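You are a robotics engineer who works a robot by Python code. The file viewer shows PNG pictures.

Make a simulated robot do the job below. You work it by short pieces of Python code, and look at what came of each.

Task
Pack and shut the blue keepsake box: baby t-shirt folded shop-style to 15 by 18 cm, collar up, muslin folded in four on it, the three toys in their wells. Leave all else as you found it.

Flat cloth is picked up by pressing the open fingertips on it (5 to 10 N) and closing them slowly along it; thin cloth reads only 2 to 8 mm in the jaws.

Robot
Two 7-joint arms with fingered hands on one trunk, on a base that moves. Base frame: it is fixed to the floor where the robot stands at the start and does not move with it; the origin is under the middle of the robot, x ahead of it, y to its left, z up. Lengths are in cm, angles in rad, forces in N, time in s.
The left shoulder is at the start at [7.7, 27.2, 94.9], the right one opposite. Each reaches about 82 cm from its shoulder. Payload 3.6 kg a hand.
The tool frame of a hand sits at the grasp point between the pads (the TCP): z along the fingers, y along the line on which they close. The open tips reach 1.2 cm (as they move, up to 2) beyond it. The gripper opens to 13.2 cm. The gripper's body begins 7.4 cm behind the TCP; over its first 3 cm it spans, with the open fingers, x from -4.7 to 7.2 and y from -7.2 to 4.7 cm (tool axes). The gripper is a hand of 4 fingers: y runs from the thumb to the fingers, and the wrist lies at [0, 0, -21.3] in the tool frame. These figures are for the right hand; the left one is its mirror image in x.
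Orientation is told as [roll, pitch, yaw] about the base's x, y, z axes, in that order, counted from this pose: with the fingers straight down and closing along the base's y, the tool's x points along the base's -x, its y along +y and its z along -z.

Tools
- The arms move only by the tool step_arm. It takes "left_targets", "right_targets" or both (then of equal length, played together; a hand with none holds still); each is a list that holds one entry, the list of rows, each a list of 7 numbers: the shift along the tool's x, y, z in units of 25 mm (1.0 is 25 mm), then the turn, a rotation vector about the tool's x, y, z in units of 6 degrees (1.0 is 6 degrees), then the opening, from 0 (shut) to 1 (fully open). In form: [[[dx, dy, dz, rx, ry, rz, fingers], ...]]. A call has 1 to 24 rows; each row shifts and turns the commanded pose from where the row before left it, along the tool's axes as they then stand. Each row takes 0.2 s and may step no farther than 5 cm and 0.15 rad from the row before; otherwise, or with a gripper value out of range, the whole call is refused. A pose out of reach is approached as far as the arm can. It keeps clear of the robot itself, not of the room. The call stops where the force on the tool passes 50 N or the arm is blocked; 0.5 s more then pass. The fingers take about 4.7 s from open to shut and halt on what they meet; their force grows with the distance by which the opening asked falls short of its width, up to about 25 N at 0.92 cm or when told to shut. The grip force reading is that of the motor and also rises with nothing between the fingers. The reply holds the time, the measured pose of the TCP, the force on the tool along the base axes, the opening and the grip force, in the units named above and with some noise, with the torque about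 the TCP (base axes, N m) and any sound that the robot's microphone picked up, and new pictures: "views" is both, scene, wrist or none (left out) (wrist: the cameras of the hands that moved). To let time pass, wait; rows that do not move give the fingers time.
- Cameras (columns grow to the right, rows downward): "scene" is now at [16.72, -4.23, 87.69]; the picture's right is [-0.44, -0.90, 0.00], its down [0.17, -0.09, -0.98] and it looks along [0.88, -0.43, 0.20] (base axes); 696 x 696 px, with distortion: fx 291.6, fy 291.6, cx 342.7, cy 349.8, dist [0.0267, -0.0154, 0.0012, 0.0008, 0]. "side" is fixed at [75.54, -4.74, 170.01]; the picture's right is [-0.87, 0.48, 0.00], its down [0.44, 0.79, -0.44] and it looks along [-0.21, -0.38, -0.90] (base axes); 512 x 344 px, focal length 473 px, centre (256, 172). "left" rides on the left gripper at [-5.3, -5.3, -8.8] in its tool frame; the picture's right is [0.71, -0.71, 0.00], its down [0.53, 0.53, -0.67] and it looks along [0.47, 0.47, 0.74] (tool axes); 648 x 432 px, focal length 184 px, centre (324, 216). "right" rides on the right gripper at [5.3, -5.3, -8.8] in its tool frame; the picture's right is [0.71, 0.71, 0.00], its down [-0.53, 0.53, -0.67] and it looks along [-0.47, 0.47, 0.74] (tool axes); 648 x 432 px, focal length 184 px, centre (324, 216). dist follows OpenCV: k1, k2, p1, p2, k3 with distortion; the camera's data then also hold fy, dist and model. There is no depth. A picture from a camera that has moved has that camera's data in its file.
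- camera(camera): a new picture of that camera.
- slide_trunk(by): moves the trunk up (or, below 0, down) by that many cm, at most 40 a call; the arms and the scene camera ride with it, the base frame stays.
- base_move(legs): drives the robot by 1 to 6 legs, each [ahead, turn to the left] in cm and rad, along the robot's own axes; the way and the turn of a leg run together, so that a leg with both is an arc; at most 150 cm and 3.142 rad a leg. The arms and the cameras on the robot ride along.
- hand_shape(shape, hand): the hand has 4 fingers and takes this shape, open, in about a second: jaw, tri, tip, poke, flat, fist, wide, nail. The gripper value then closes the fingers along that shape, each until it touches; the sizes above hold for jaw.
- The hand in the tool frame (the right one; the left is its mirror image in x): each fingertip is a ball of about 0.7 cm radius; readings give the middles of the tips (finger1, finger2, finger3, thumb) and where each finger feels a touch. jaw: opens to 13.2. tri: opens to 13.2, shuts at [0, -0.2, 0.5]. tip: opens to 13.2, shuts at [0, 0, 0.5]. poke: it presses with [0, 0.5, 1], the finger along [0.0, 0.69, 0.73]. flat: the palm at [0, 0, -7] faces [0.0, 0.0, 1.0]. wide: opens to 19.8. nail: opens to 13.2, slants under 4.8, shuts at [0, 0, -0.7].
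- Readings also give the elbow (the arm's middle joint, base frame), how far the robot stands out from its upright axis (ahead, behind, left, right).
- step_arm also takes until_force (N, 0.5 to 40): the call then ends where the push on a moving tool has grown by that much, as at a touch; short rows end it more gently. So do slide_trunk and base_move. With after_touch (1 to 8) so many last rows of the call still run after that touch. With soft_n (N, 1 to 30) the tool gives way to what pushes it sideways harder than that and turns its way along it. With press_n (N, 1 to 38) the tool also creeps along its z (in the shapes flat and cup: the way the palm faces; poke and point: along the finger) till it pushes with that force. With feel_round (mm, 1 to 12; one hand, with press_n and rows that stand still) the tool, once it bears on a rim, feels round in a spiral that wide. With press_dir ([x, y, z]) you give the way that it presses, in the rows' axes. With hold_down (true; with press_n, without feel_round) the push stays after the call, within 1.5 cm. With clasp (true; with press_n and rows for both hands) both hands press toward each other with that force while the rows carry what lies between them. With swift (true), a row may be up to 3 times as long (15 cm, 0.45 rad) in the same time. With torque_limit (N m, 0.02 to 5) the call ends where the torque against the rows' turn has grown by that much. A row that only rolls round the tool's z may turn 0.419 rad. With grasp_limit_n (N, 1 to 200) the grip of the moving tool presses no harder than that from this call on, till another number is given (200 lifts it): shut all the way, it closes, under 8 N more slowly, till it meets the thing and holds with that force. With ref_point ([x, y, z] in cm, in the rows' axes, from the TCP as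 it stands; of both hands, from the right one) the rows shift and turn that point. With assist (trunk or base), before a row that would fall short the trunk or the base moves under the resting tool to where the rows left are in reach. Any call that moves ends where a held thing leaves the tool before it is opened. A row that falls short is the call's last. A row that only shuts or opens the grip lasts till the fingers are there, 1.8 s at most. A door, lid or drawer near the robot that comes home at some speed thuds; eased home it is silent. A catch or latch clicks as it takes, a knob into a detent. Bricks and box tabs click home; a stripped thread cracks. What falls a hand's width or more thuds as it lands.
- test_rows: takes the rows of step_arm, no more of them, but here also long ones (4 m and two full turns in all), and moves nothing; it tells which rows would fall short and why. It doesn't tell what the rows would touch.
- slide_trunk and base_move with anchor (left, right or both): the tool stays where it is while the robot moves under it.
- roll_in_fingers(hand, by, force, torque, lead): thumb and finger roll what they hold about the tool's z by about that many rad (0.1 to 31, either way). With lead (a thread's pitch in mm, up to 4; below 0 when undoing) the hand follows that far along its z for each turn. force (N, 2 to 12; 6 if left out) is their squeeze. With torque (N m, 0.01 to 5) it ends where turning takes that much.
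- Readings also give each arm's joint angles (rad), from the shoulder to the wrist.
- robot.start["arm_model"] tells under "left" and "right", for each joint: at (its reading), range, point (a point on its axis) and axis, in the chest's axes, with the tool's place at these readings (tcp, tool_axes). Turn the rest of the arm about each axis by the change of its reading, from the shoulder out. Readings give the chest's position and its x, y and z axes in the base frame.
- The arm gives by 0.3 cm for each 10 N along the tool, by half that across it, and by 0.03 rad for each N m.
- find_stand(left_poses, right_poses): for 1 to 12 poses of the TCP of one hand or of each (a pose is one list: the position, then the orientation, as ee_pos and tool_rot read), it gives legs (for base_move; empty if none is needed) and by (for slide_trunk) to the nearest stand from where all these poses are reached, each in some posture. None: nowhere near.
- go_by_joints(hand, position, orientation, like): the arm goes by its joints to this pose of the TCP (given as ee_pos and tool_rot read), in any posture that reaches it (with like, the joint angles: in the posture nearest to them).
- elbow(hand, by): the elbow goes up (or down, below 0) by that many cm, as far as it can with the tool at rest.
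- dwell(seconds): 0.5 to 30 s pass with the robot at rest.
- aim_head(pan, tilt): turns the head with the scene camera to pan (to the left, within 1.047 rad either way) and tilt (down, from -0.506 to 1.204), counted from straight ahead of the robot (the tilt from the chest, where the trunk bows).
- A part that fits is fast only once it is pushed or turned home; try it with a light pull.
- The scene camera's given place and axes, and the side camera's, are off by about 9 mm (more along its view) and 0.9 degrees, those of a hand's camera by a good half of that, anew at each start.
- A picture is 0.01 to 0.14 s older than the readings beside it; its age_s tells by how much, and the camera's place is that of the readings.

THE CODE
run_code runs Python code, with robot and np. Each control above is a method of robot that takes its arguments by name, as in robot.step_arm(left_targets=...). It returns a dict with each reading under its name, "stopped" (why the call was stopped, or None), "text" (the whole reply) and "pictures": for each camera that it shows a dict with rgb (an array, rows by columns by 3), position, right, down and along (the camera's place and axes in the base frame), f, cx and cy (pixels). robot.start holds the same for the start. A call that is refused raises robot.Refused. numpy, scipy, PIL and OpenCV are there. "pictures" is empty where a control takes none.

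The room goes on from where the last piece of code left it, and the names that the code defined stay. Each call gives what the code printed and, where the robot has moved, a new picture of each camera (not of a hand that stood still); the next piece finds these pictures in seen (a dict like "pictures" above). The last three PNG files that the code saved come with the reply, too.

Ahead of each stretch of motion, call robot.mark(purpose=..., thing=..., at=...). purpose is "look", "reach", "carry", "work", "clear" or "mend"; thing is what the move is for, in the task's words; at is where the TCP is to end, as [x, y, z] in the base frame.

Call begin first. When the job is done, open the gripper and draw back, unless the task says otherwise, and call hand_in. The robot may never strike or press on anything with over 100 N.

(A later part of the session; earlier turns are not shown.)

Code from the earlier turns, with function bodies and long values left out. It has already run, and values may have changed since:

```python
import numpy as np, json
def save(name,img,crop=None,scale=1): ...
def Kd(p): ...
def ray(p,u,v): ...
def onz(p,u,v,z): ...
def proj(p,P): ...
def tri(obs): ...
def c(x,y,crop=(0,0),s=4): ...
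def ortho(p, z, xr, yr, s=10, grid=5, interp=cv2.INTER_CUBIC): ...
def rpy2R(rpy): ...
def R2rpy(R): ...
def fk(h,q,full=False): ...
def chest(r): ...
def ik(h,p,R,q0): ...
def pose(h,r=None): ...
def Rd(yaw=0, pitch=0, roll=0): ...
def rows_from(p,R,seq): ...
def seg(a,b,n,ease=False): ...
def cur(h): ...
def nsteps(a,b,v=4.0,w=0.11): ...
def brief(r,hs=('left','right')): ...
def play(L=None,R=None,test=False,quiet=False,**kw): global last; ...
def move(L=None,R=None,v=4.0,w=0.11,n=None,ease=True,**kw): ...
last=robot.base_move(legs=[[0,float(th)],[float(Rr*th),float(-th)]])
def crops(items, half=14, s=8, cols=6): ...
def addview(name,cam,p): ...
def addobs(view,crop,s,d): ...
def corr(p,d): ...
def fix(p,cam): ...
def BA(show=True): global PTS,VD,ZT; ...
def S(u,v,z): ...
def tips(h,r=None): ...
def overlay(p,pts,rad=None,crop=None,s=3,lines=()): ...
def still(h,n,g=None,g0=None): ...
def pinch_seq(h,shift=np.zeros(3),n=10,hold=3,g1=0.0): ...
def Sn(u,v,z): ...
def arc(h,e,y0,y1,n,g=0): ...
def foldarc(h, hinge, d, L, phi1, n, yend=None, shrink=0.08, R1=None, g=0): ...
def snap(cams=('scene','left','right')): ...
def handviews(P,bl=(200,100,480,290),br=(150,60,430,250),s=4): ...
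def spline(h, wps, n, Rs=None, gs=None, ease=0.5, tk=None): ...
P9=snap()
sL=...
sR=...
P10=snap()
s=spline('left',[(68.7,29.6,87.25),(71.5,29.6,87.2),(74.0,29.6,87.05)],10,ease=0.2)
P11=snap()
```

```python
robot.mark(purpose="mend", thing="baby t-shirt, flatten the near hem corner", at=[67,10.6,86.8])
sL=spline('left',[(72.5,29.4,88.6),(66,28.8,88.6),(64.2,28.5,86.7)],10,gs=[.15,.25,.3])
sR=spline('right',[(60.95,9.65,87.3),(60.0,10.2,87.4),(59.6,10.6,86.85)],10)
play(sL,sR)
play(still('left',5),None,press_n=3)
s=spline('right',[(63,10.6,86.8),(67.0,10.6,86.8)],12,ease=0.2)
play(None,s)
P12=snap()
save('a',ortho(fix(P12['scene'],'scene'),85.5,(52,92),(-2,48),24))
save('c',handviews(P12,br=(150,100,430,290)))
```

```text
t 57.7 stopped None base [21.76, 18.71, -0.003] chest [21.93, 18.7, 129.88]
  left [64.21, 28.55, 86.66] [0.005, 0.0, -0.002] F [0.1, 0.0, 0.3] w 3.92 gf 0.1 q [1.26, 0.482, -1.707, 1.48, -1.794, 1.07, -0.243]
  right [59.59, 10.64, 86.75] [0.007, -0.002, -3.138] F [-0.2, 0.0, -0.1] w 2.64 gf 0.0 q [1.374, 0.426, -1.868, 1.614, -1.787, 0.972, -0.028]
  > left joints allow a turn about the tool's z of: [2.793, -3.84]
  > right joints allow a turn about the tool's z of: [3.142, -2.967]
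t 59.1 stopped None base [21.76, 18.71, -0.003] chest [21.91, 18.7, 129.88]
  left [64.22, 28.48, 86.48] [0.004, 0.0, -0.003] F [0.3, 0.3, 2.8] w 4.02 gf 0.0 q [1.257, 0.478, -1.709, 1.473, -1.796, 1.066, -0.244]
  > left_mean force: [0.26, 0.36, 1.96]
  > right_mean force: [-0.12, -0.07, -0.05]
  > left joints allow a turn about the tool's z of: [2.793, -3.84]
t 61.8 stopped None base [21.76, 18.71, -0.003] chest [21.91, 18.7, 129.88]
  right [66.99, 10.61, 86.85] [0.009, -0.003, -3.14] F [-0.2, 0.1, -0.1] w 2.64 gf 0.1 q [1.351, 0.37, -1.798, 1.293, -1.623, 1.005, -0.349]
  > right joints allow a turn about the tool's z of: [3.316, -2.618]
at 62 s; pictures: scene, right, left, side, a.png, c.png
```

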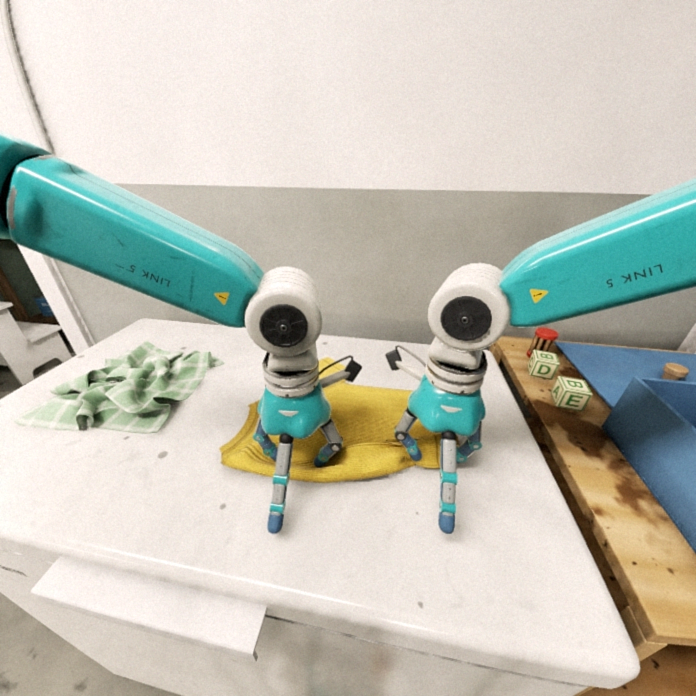

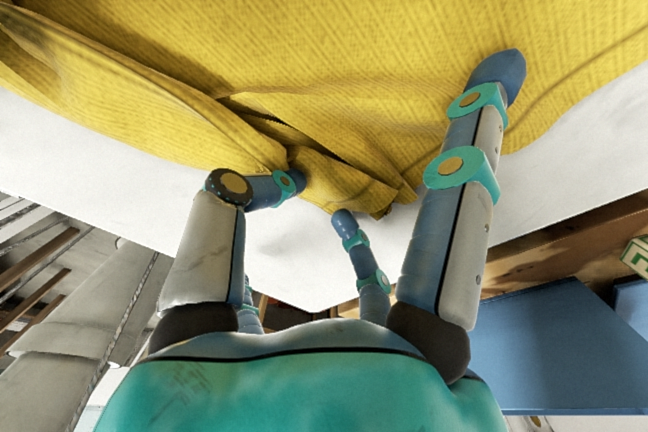

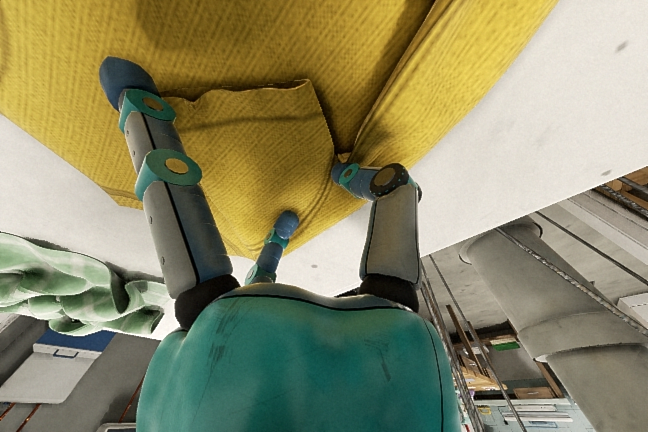

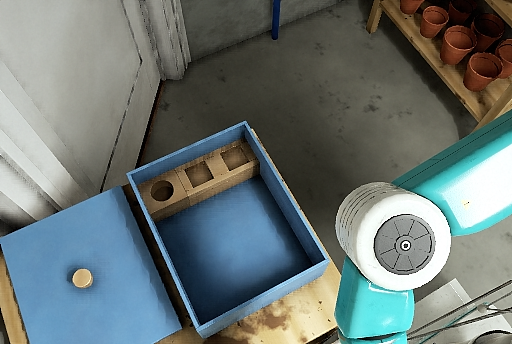

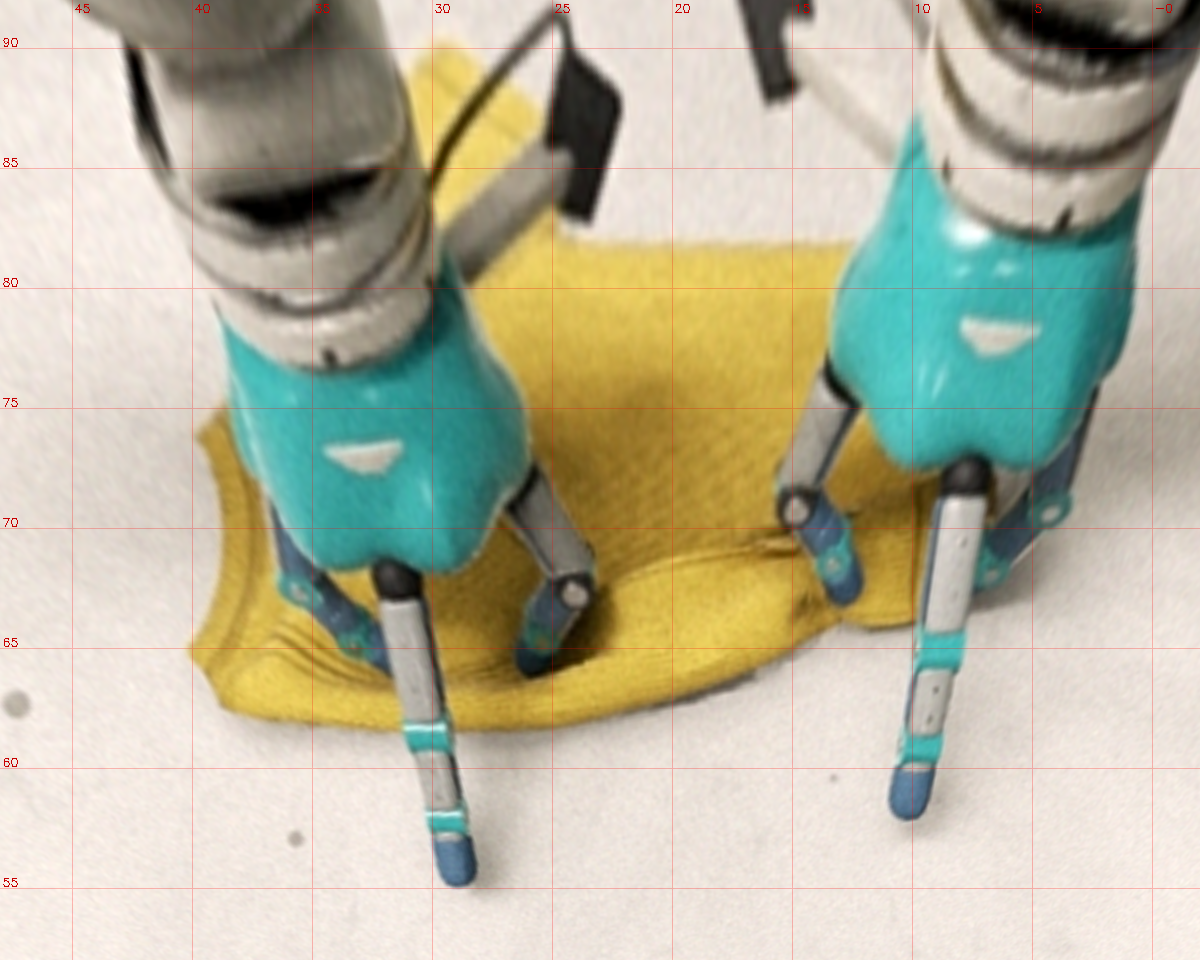

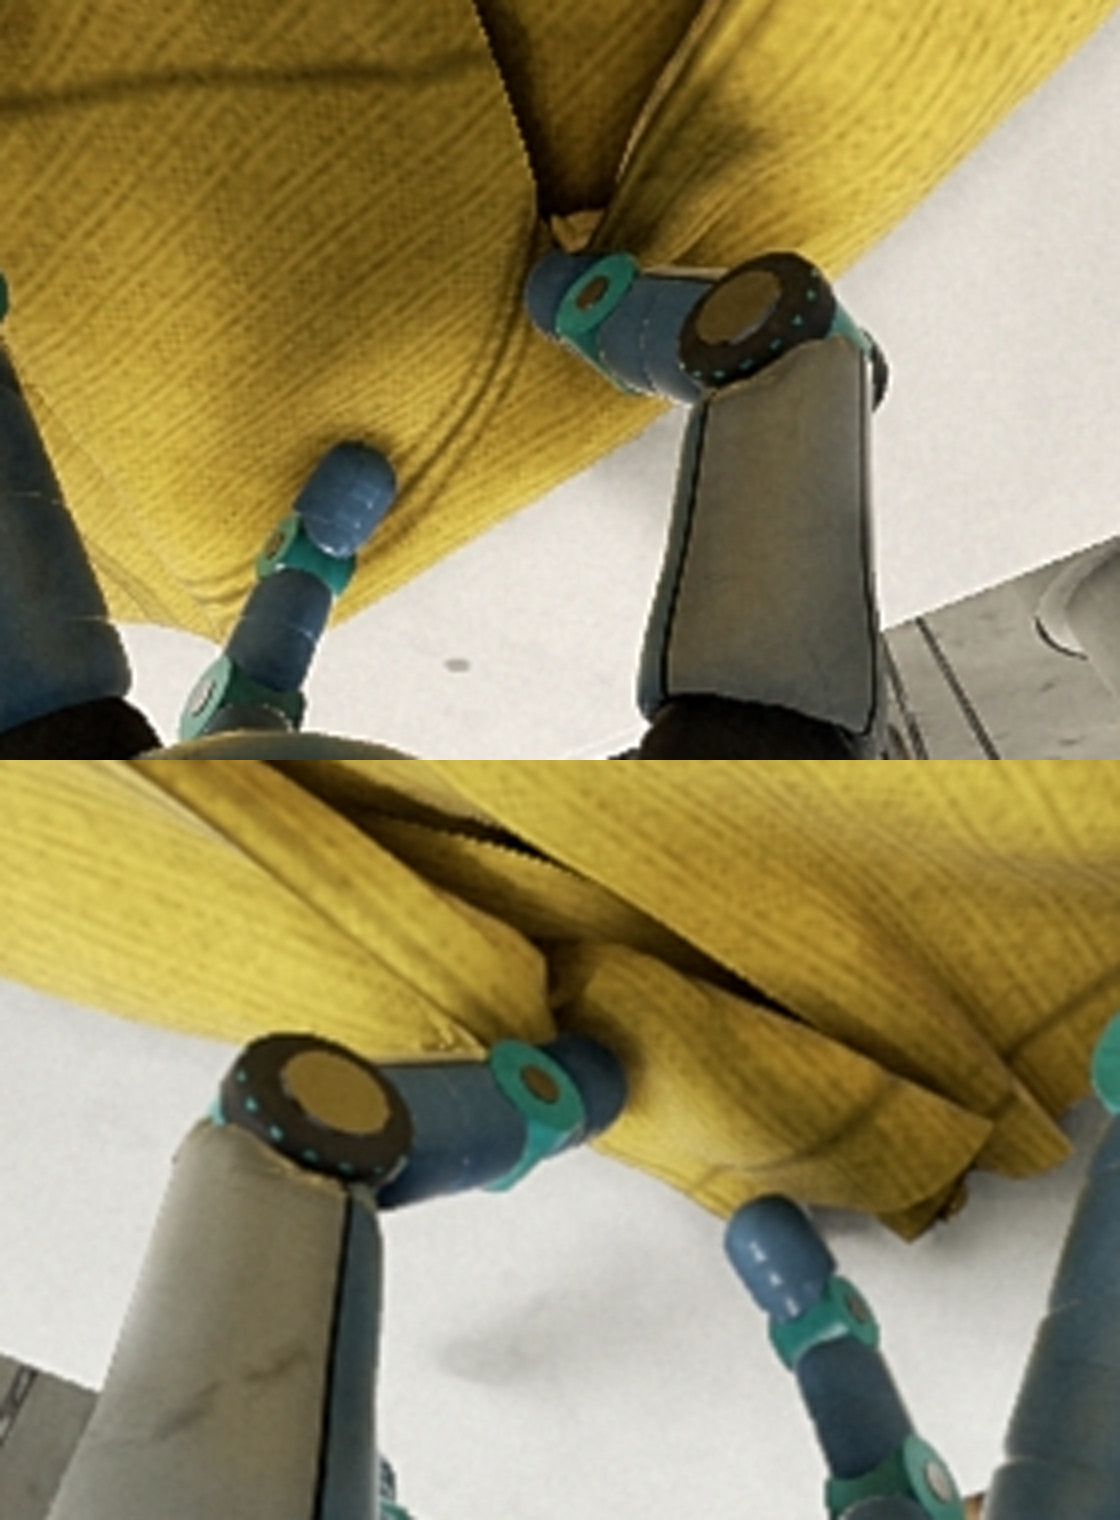

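```python
robot.mark(purpose="mend", thing="baby t-shirt, draw it back straight", at=[53.8,9.6,86.3])
play(still('left',4),still('right',4),press_n=2.5)
pl=pose('left')[0];pr=pose('right')[0]
sL=spline('left',[pl,(56.3,28.5,pl[2])],22,tk=[1,2.4],ease=0.3)
sR=spline('right',[(61.3,9.7,pr[2]),(53.8,9.5,pr[2])],22,tk=[1,2.4],ease=0.3)
play(sL,sR,press_n=2.5)
P13=snap()
save('a',ortho(fix(P13['scene'],'scene'),85.5,(46,86),(-2,48),24))
save('c',handviews(P13,br=(150,100,430,290)))
```

```text
t 62.9 stopped None base [21.76, 18.71, -0.003] chest [21.91, 18.7, 129.88]
  left [64.21, 28.49, 86.52] [0.004, 0.001, -0.002] F [0.3, 0.2, 2.0] w 4.0 gf 0.1 q [1.258, 0.478, -1.709, 1.475, -1.794, 1.068, -0.244]
  right [66.96, 10.62, 86.48] [0.009, -0.002, -3.138] F [0.0, -0.1, 0.3] w 2.64 gf 0.0 q [1.344, 0.363, -1.799, 1.283, -1.627, 1.0, -0.351]
  > left_mean force: [0.26, 0.56, 2.85]
  > right_mean force: [-0.2, -0.07, 0.17]
  > left joints allow a turn about the tool's z of: [2.793, -3.84]
  > right joints allow a turn about the tool's z of: [3.316, -2.618]
t 67.8 stopped None base [21.76, 18.71, -0.003] chest [21.9, 18.7, 129.88]
  left [56.32, 28.64, 86.48] [0.002, 0.003, -0.002] F [0.6, -0.4, 2.1] w 3.26 gf 0.3 q [1.234, 0.531, -1.758, 1.777, -1.965, 1.093, 0.049]
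  right [53.83, 9.45, 86.16] [0.005, 0.0, -3.14] F [0.9, 0.0, 3.6] w 2.68 gf 0.0 q [1.337, 0.464, -1.899, 1.824, -1.963, 0.997, 0.197]
  > left joints allow a turn about the tool's z of: [3.142, -3.665]
  > right joints allow a turn about the tool's z of: [3.665, -3.491]
at 68 s; pictures: scene, right, left, side, a.png, c.png
```

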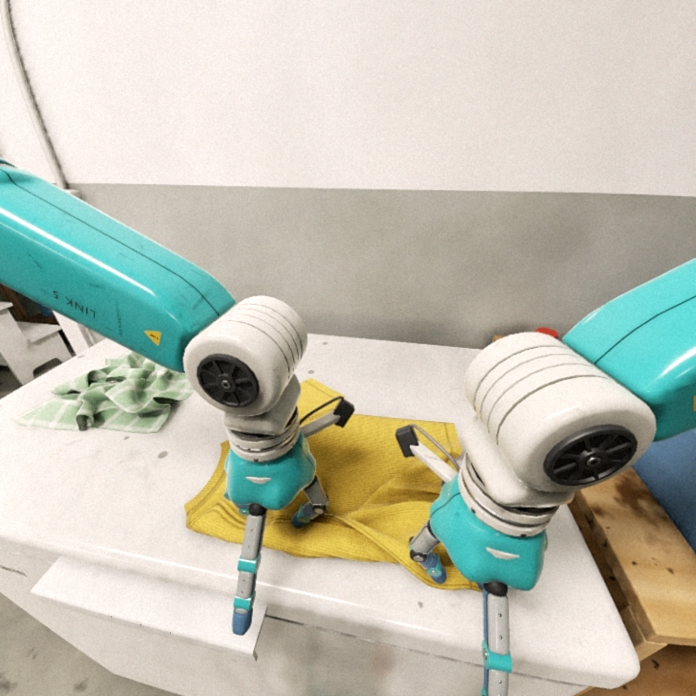

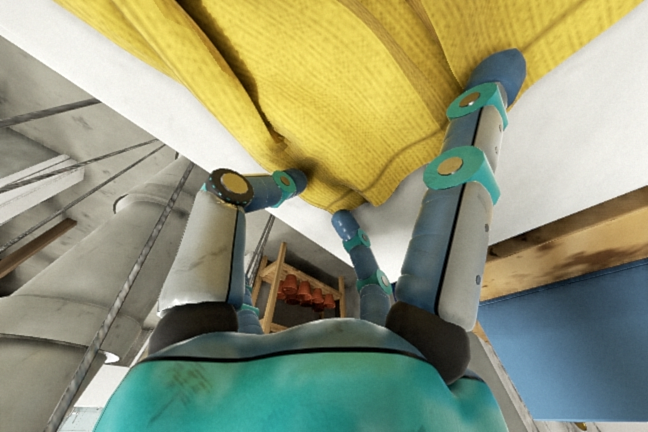

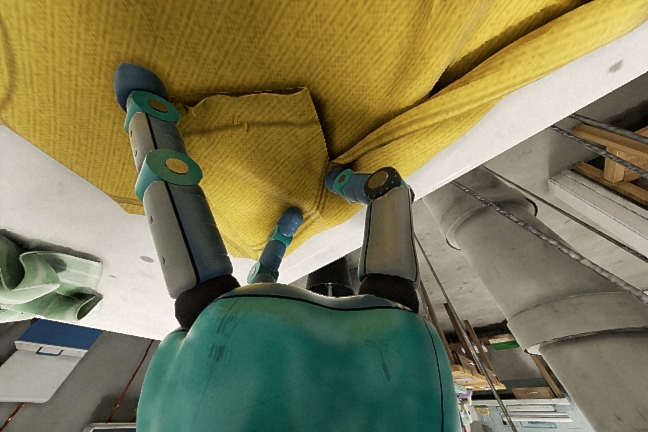

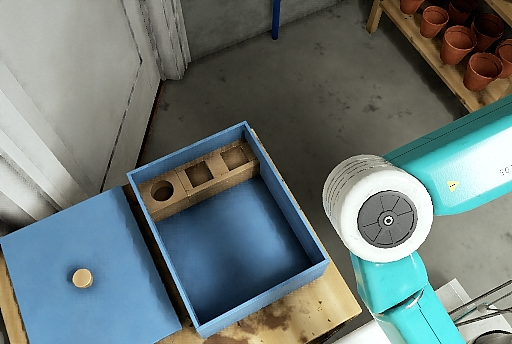

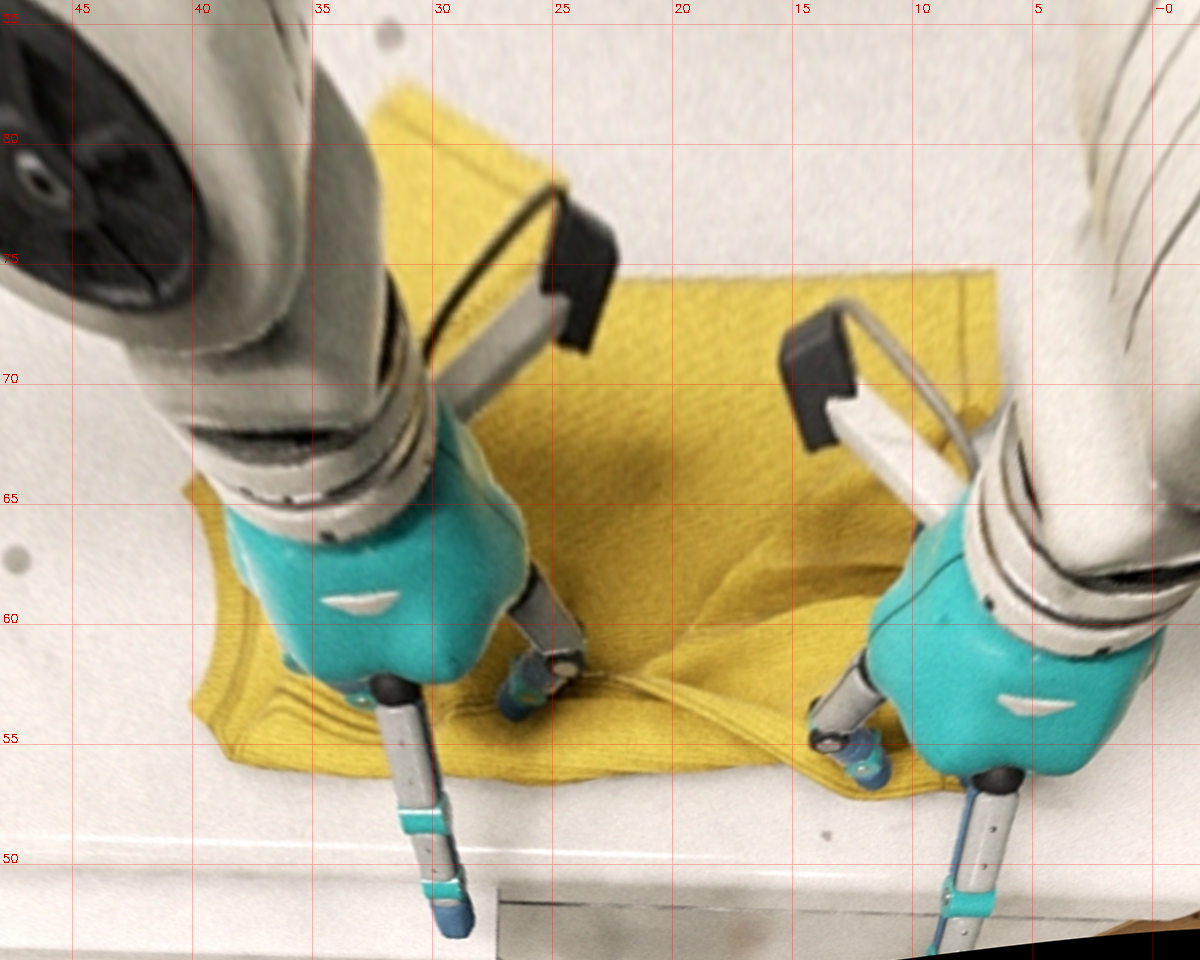

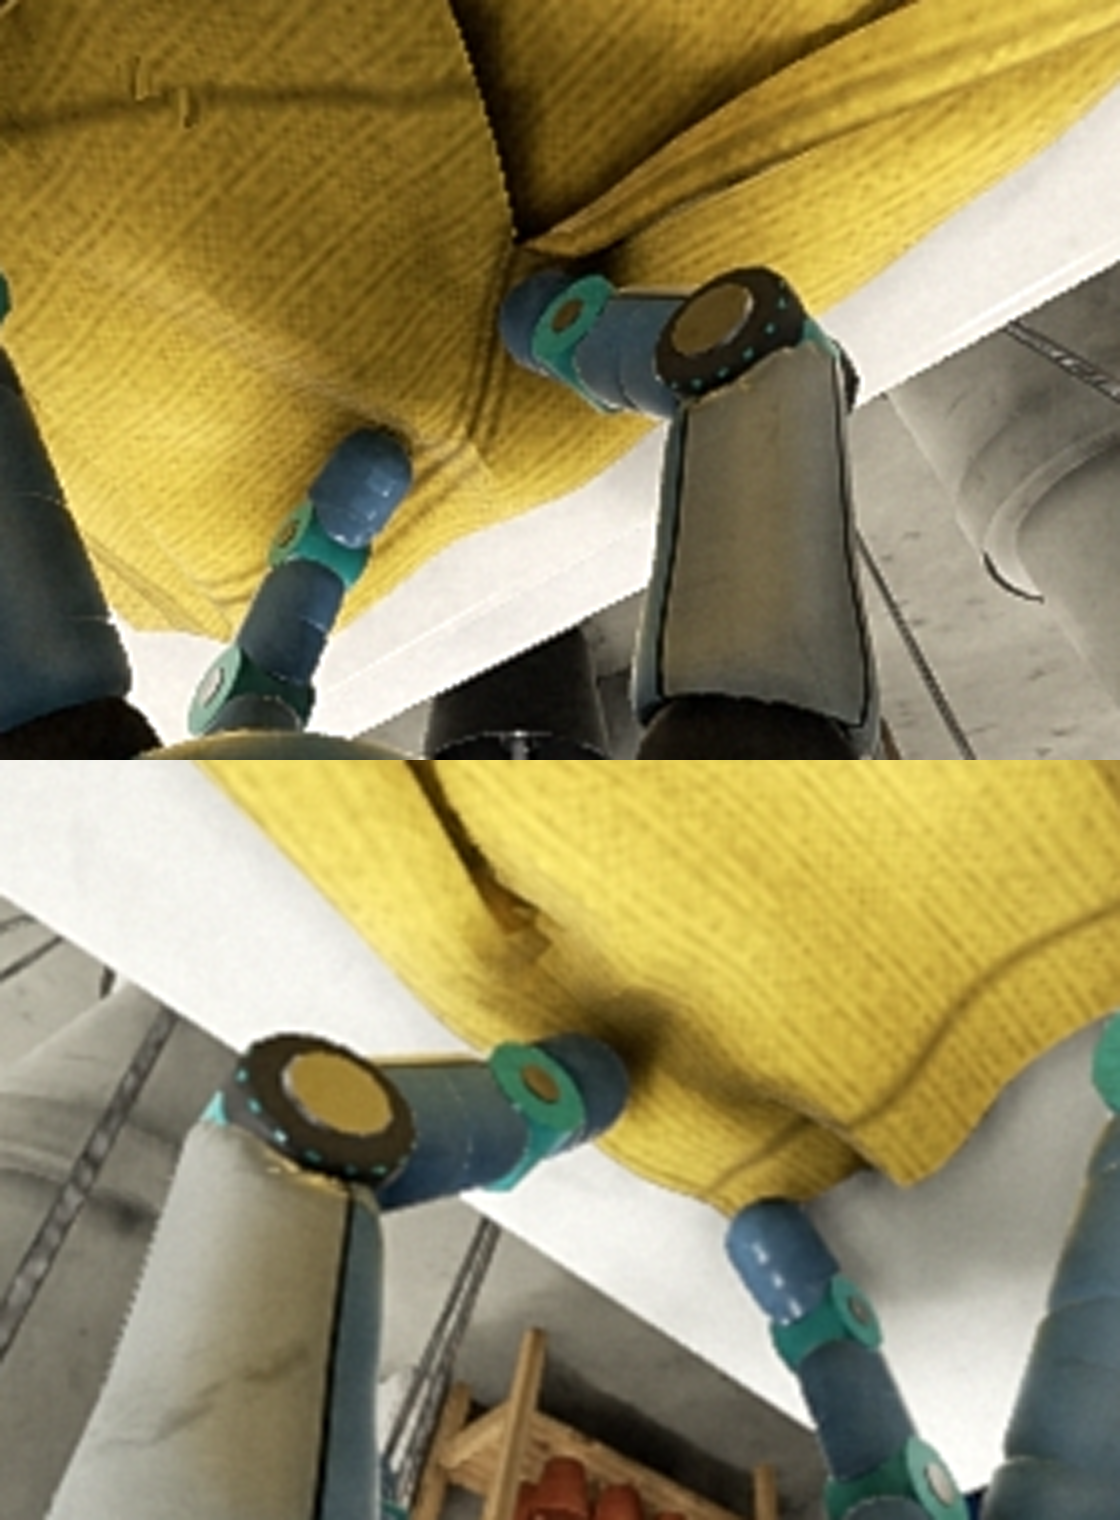

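```python
robot.mark(purpose="mend", thing="baby t-shirt, regrip the near hem corner", at=[54.5,9.5,91])
p,R=pose('right')
s=spline('right',[(53.8,9.4,88.8),(54.3,9.4,91),(54.6,9.4,91)],16,Rs=[Rd(np.pi+0.05),Rd(np.pi+0.8),Rd(1.5*np.pi)],gs=[.2,.17,.15],tk=[0.6,1.8,3],ease=0.1)
play(None,s)
P14=snap()
save('a',ortho(fix(P14['scene'],'scene'),85.5,(46,86),(-2,48),24))
save('b',ortho(fix(P14['right'],'right'),85.5,(46,76),(-2,28),30))
save('c',P14['right'],(150,0,500,260),4)
```

```text
t 71.5 stopped None base [21.76, 18.71, -0.003] chest [21.91, 18.7, 129.84]
  right [54.58, 9.43, 90.89] [-0.003, -0.002, -1.569] F [-0.1, -0.1, -0.2] w 2.08 gf 0.0 q [1.576, 0.468, -2.011, 1.908, -1.794, 0.866, -1.34]
  > right joints allow a turn about the tool's z of: [5.061, -1.745]
at 71 s; pictures: scene, right, side, a.png, b.png, c.png
```

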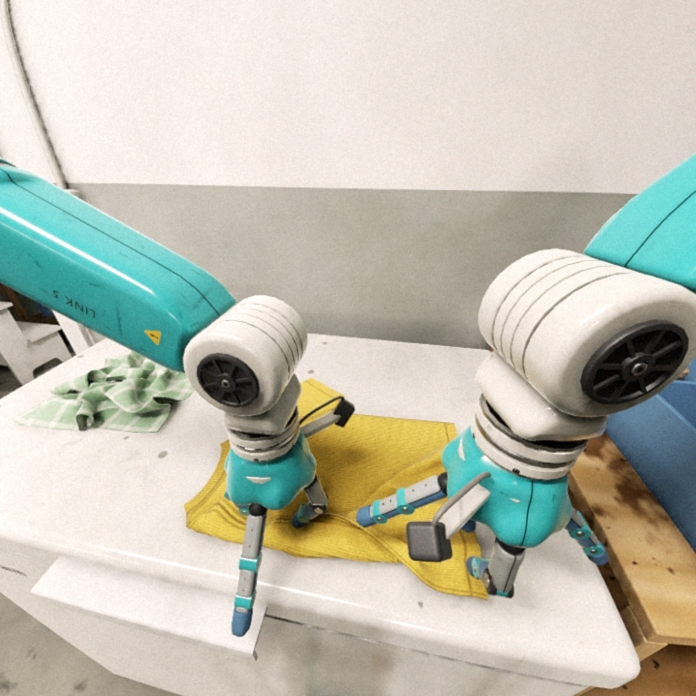

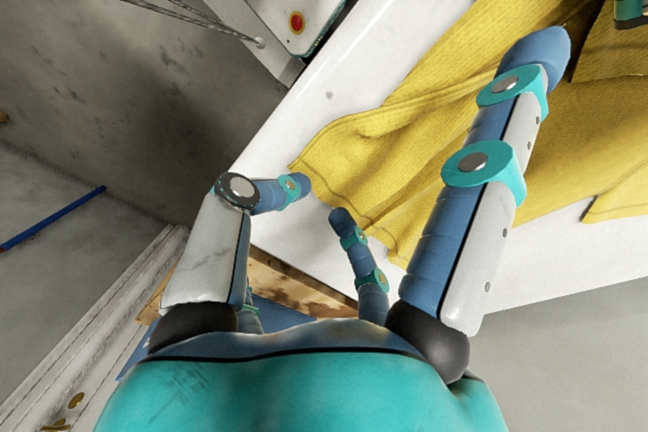

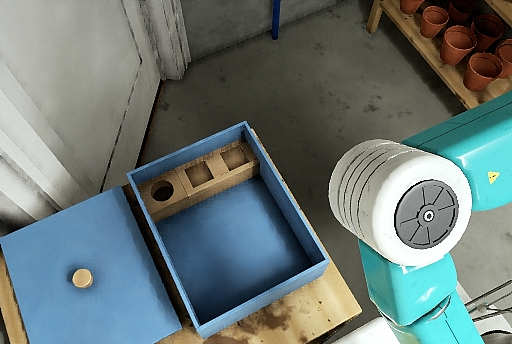

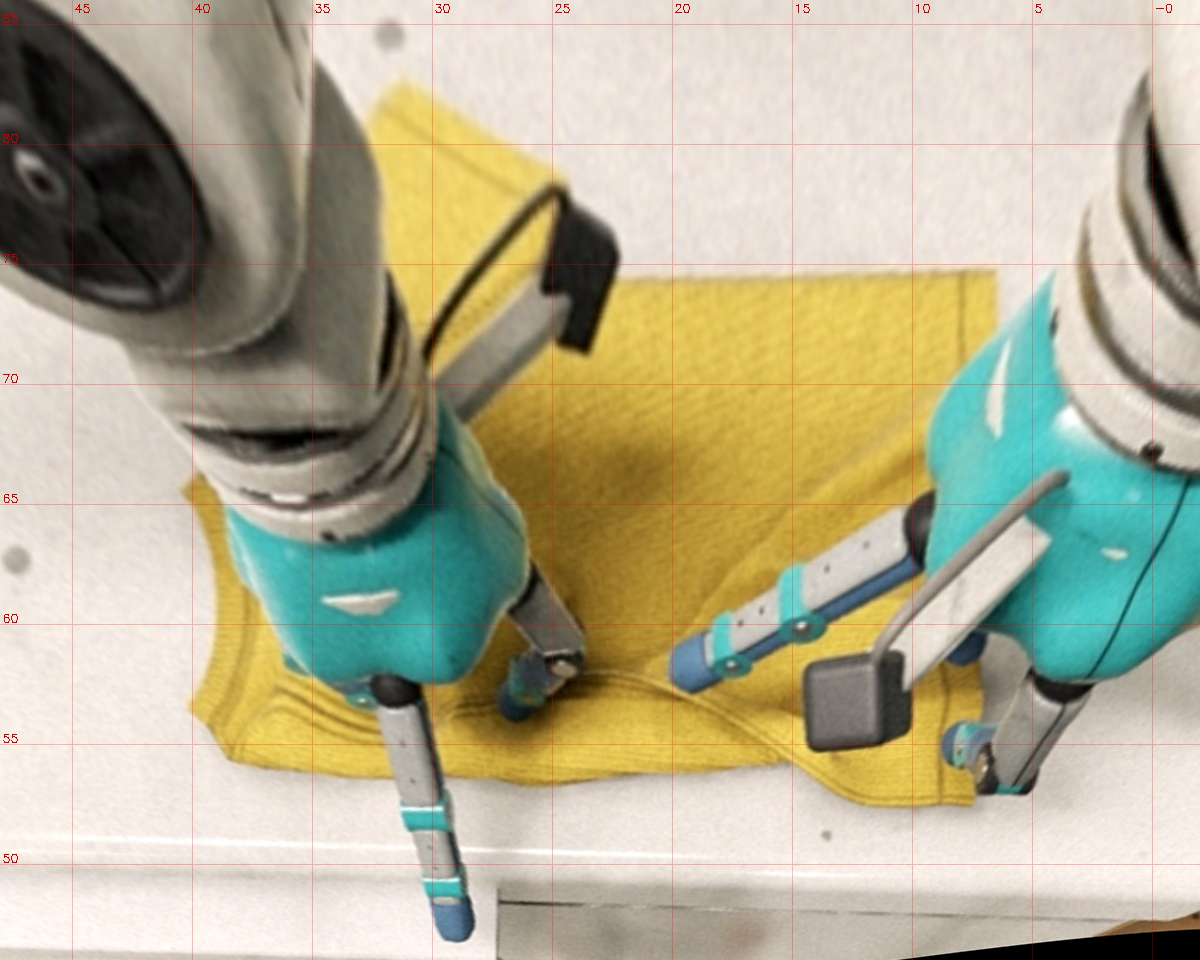

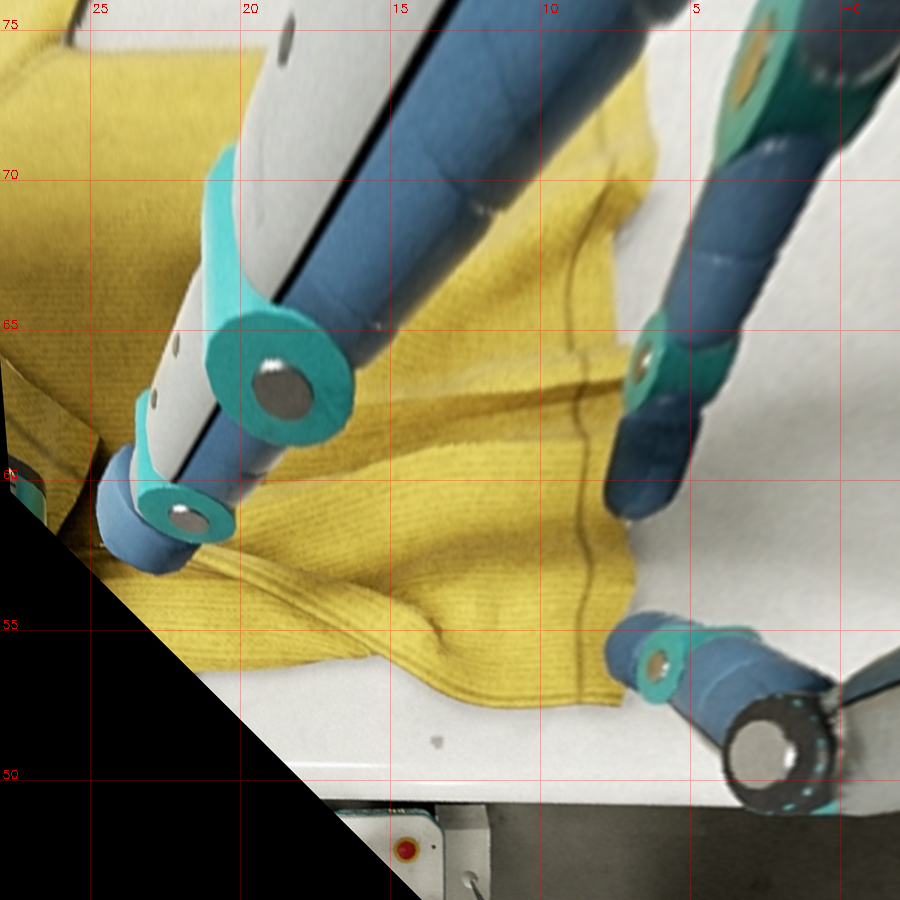

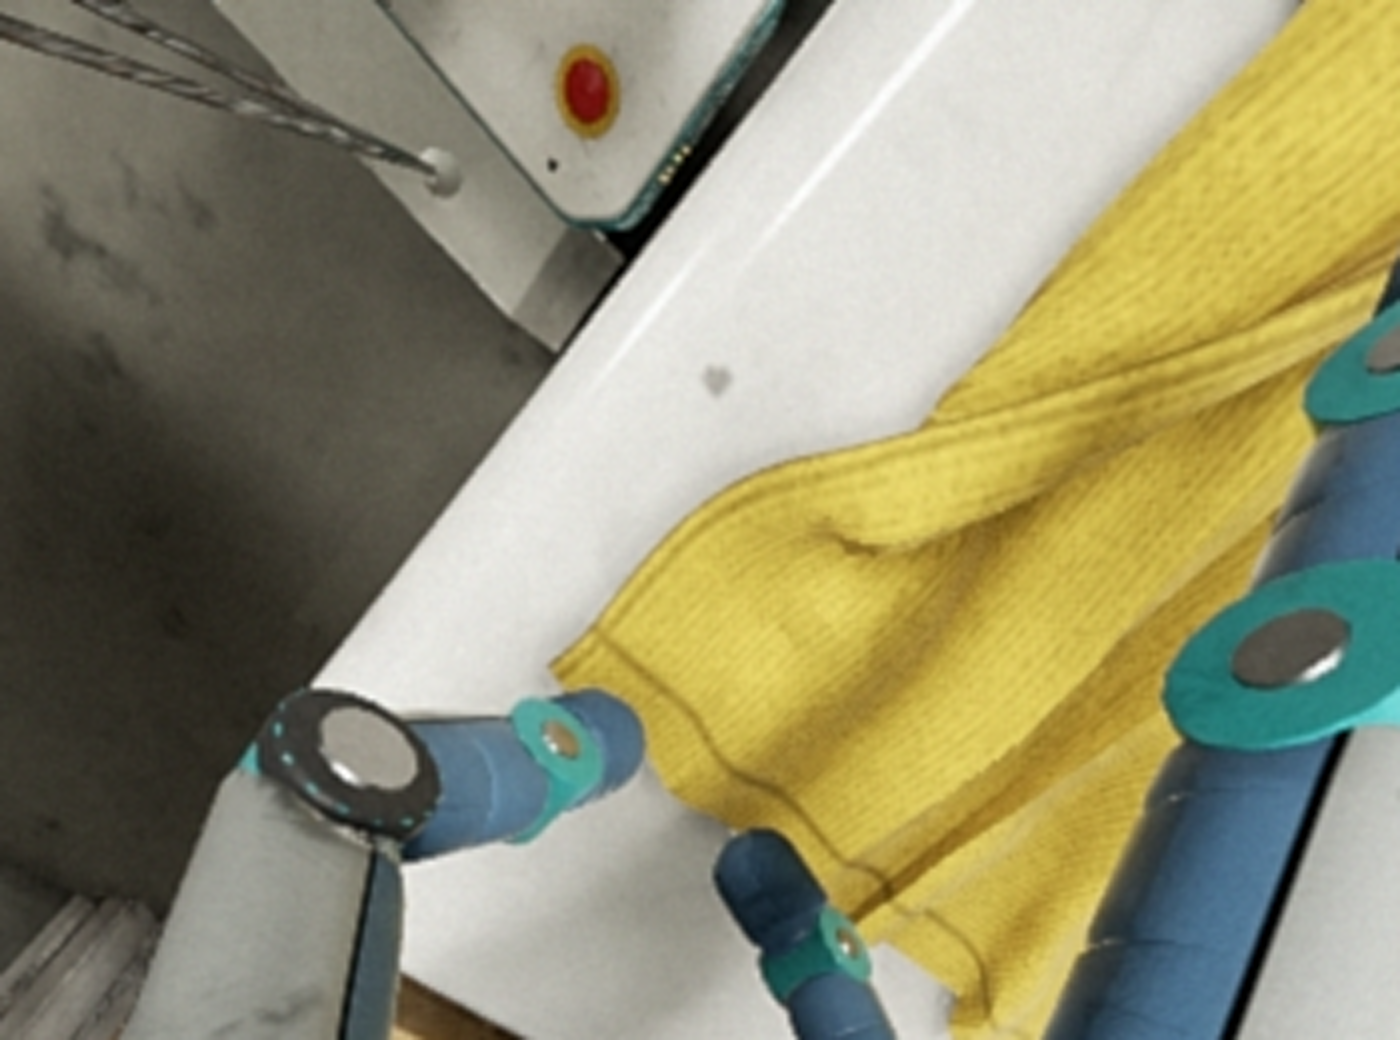

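```python
robot.mark(purpose="mend", thing="baby t-shirt, pinch the near hem corner", at=[54.6,8.6,86.2])
RR=Rd(1.5*np.pi)
s=spline('right',[(54.6,8.7,88.0),(54.6,8.7,86.45)],6,Rs=[RR,RR])
play(None,s)
play(None,still('right',5),press_n=6)
play(None,pinch_seq('right',np.array([-0.7,0,0]),n=7),press_n=6,grasp_limit_n=12)
print(last['right_fingertips'])
P15=snap()
save('b',ortho(fix(P15['scene'],'scene'),85.5,(46,76),(-2,28),30))
save('c',P15['right'],(200,100,420,280),5)
```

```text
t 73.0 stopped None base [21.76, 18.71, -0.003] chest [21.91, 18.7, 129.84]
  right [54.64, 8.69, 86.46] [0.002, -0.002, -1.571] F [0.1, -0.1, -0.4] w 2.08 gf 0.0 q [1.48, 0.431, -2.056, 1.822, -1.885, 0.827, -1.33]
  > right joints allow a turn about the tool's z of: [5.236, -1.92]
t 74.5 stopped None base [21.76, 18.71, -0.003] chest [21.86, 18.68, 129.85]
  right [54.65, 8.79, 86.11] [0.004, 0.0, -1.569] F [0.4, 0.0, 6.5] w 1.98 gf 0.1 q [1.473, 0.424, -2.058, 1.812, -1.892, 0.824, -1.333]
  > left_mean force: [0.97, -0.14, 3.51]
  > right_mean force: [0.15, -0.43, 4.36]
  > right joints allow a turn about the tool's z of: [5.236, -1.92]
t 77.0 stopped None base [21.76, 18.71, -0.003] chest [21.85, 18.68, 129.85]
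  right [54.04, 8.8, 85.87] [0.003, 0.002, -1.571] F [1.2, -0.9, 7.5] w 1.24 gf 12.1 q [1.464, 0.422, -2.059, 1.824, -1.915, 0.827, -1.306]
  > left_mean force: [0.9, -0.18, 3.55]
  > right_mean force: [1.26, -0.45, 7.23]
  > right joints allow a turn about the tool's z of: [5.236, -1.92]
[[7.91, -0.02, 0.34], [0.01, 0.64, 0.13], [-7.56, 0.02, 0.42], [-0.05, -0.71, 0.31]]
at 77 s; pictures: scene, right, side, b.png, c.png
```

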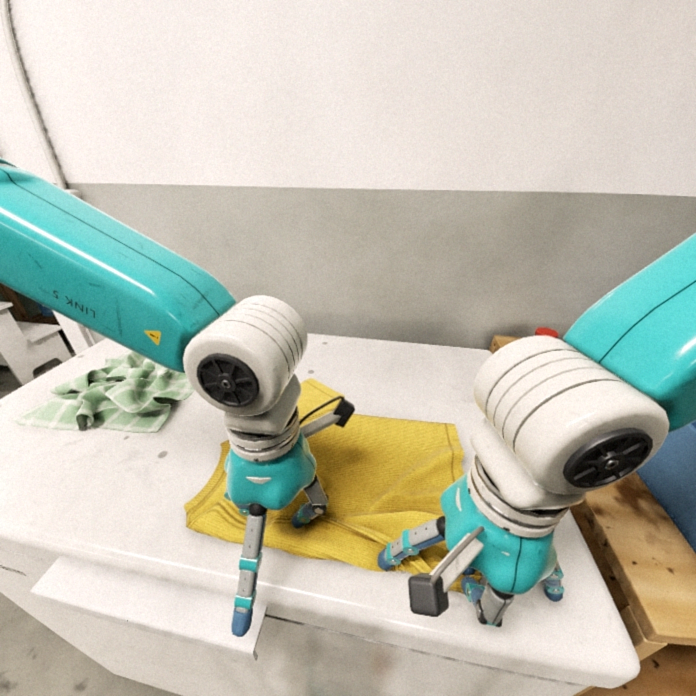

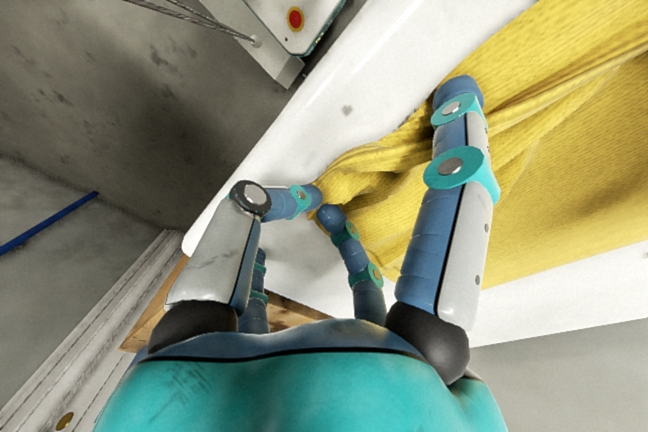

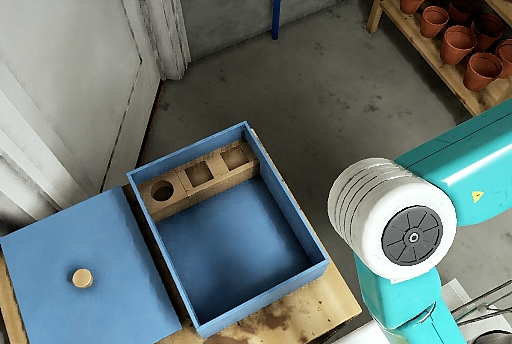

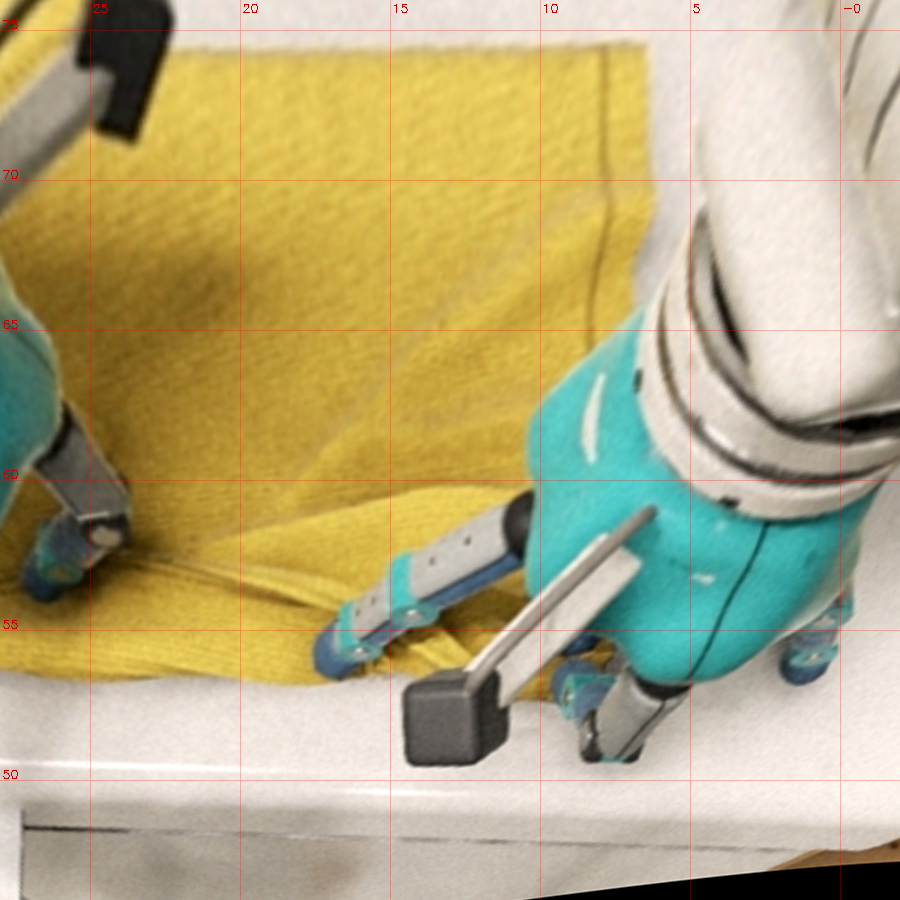

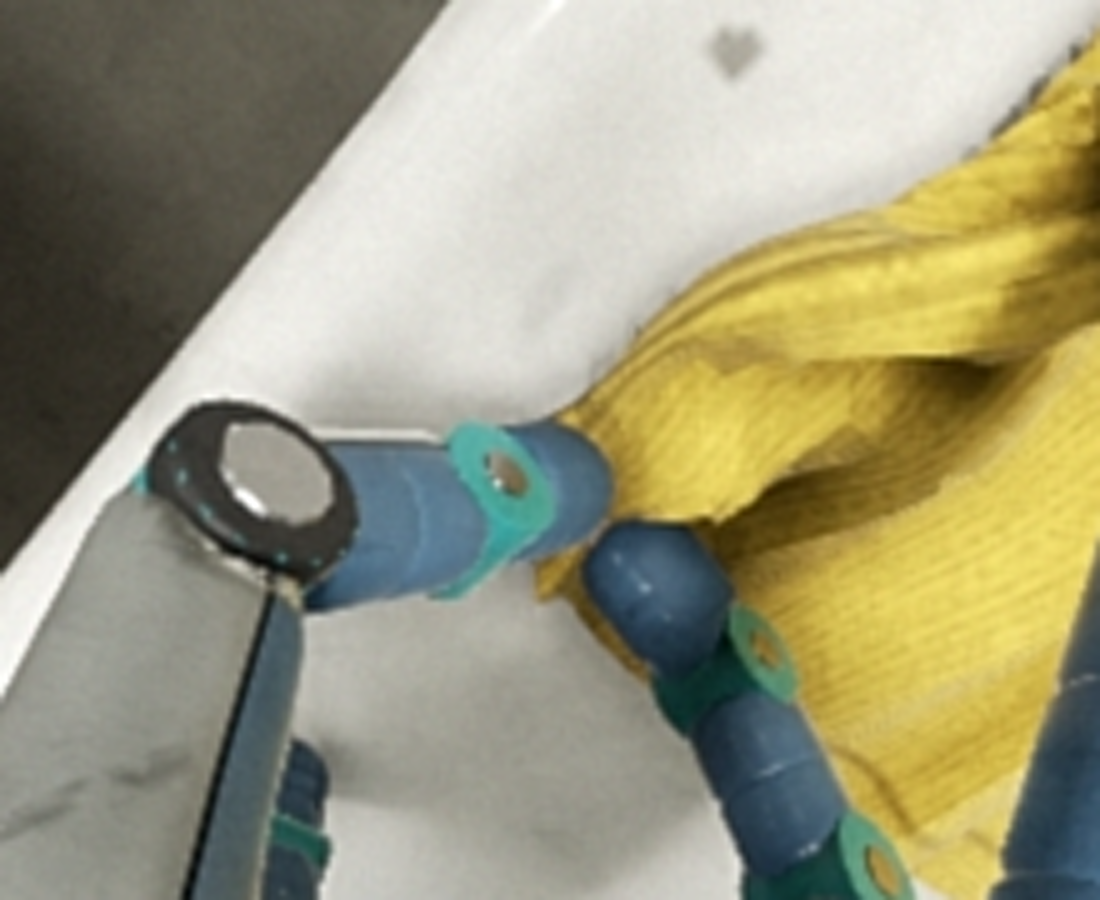

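```python
robot.mark(purpose="mend", thing="baby t-shirt, pull the hem straight", at=[50.2,7.5,88.3])
s=spline('right',[(53.8,8.7,87.4),(52.3,8.2,88.2),(50.2,7.5,88.3)],10)
play(None,s)
P16=snap()
save('a',ortho(fix(P16['scene'],'scene'),85.5,(46,86),(-2,48),24))
save('b',ortho(fix(P16['right'],'right'),85.5,(46,76),(-2,28),30))
save('c',P16['right'],(200,60,480,300),4)
```

```text
t 79.3 stopped None base [21.76, 18.71, -0.003] chest [21.87, 18.67, 129.85]
  right [50.12, 7.45, 88.0] [0.002, 0.002, -1.571] F [0.6, 0.8, -0.7] w 1.0 gf 12.1 q [1.485, 0.476, -2.061, 2.019, -2.028, 0.885, -1.141]
  > right joints allow a turn about the tool's z of: [5.236, -2.443]
at 79 s; pictures: scene, right, side, a.png, b.png, c.png
```

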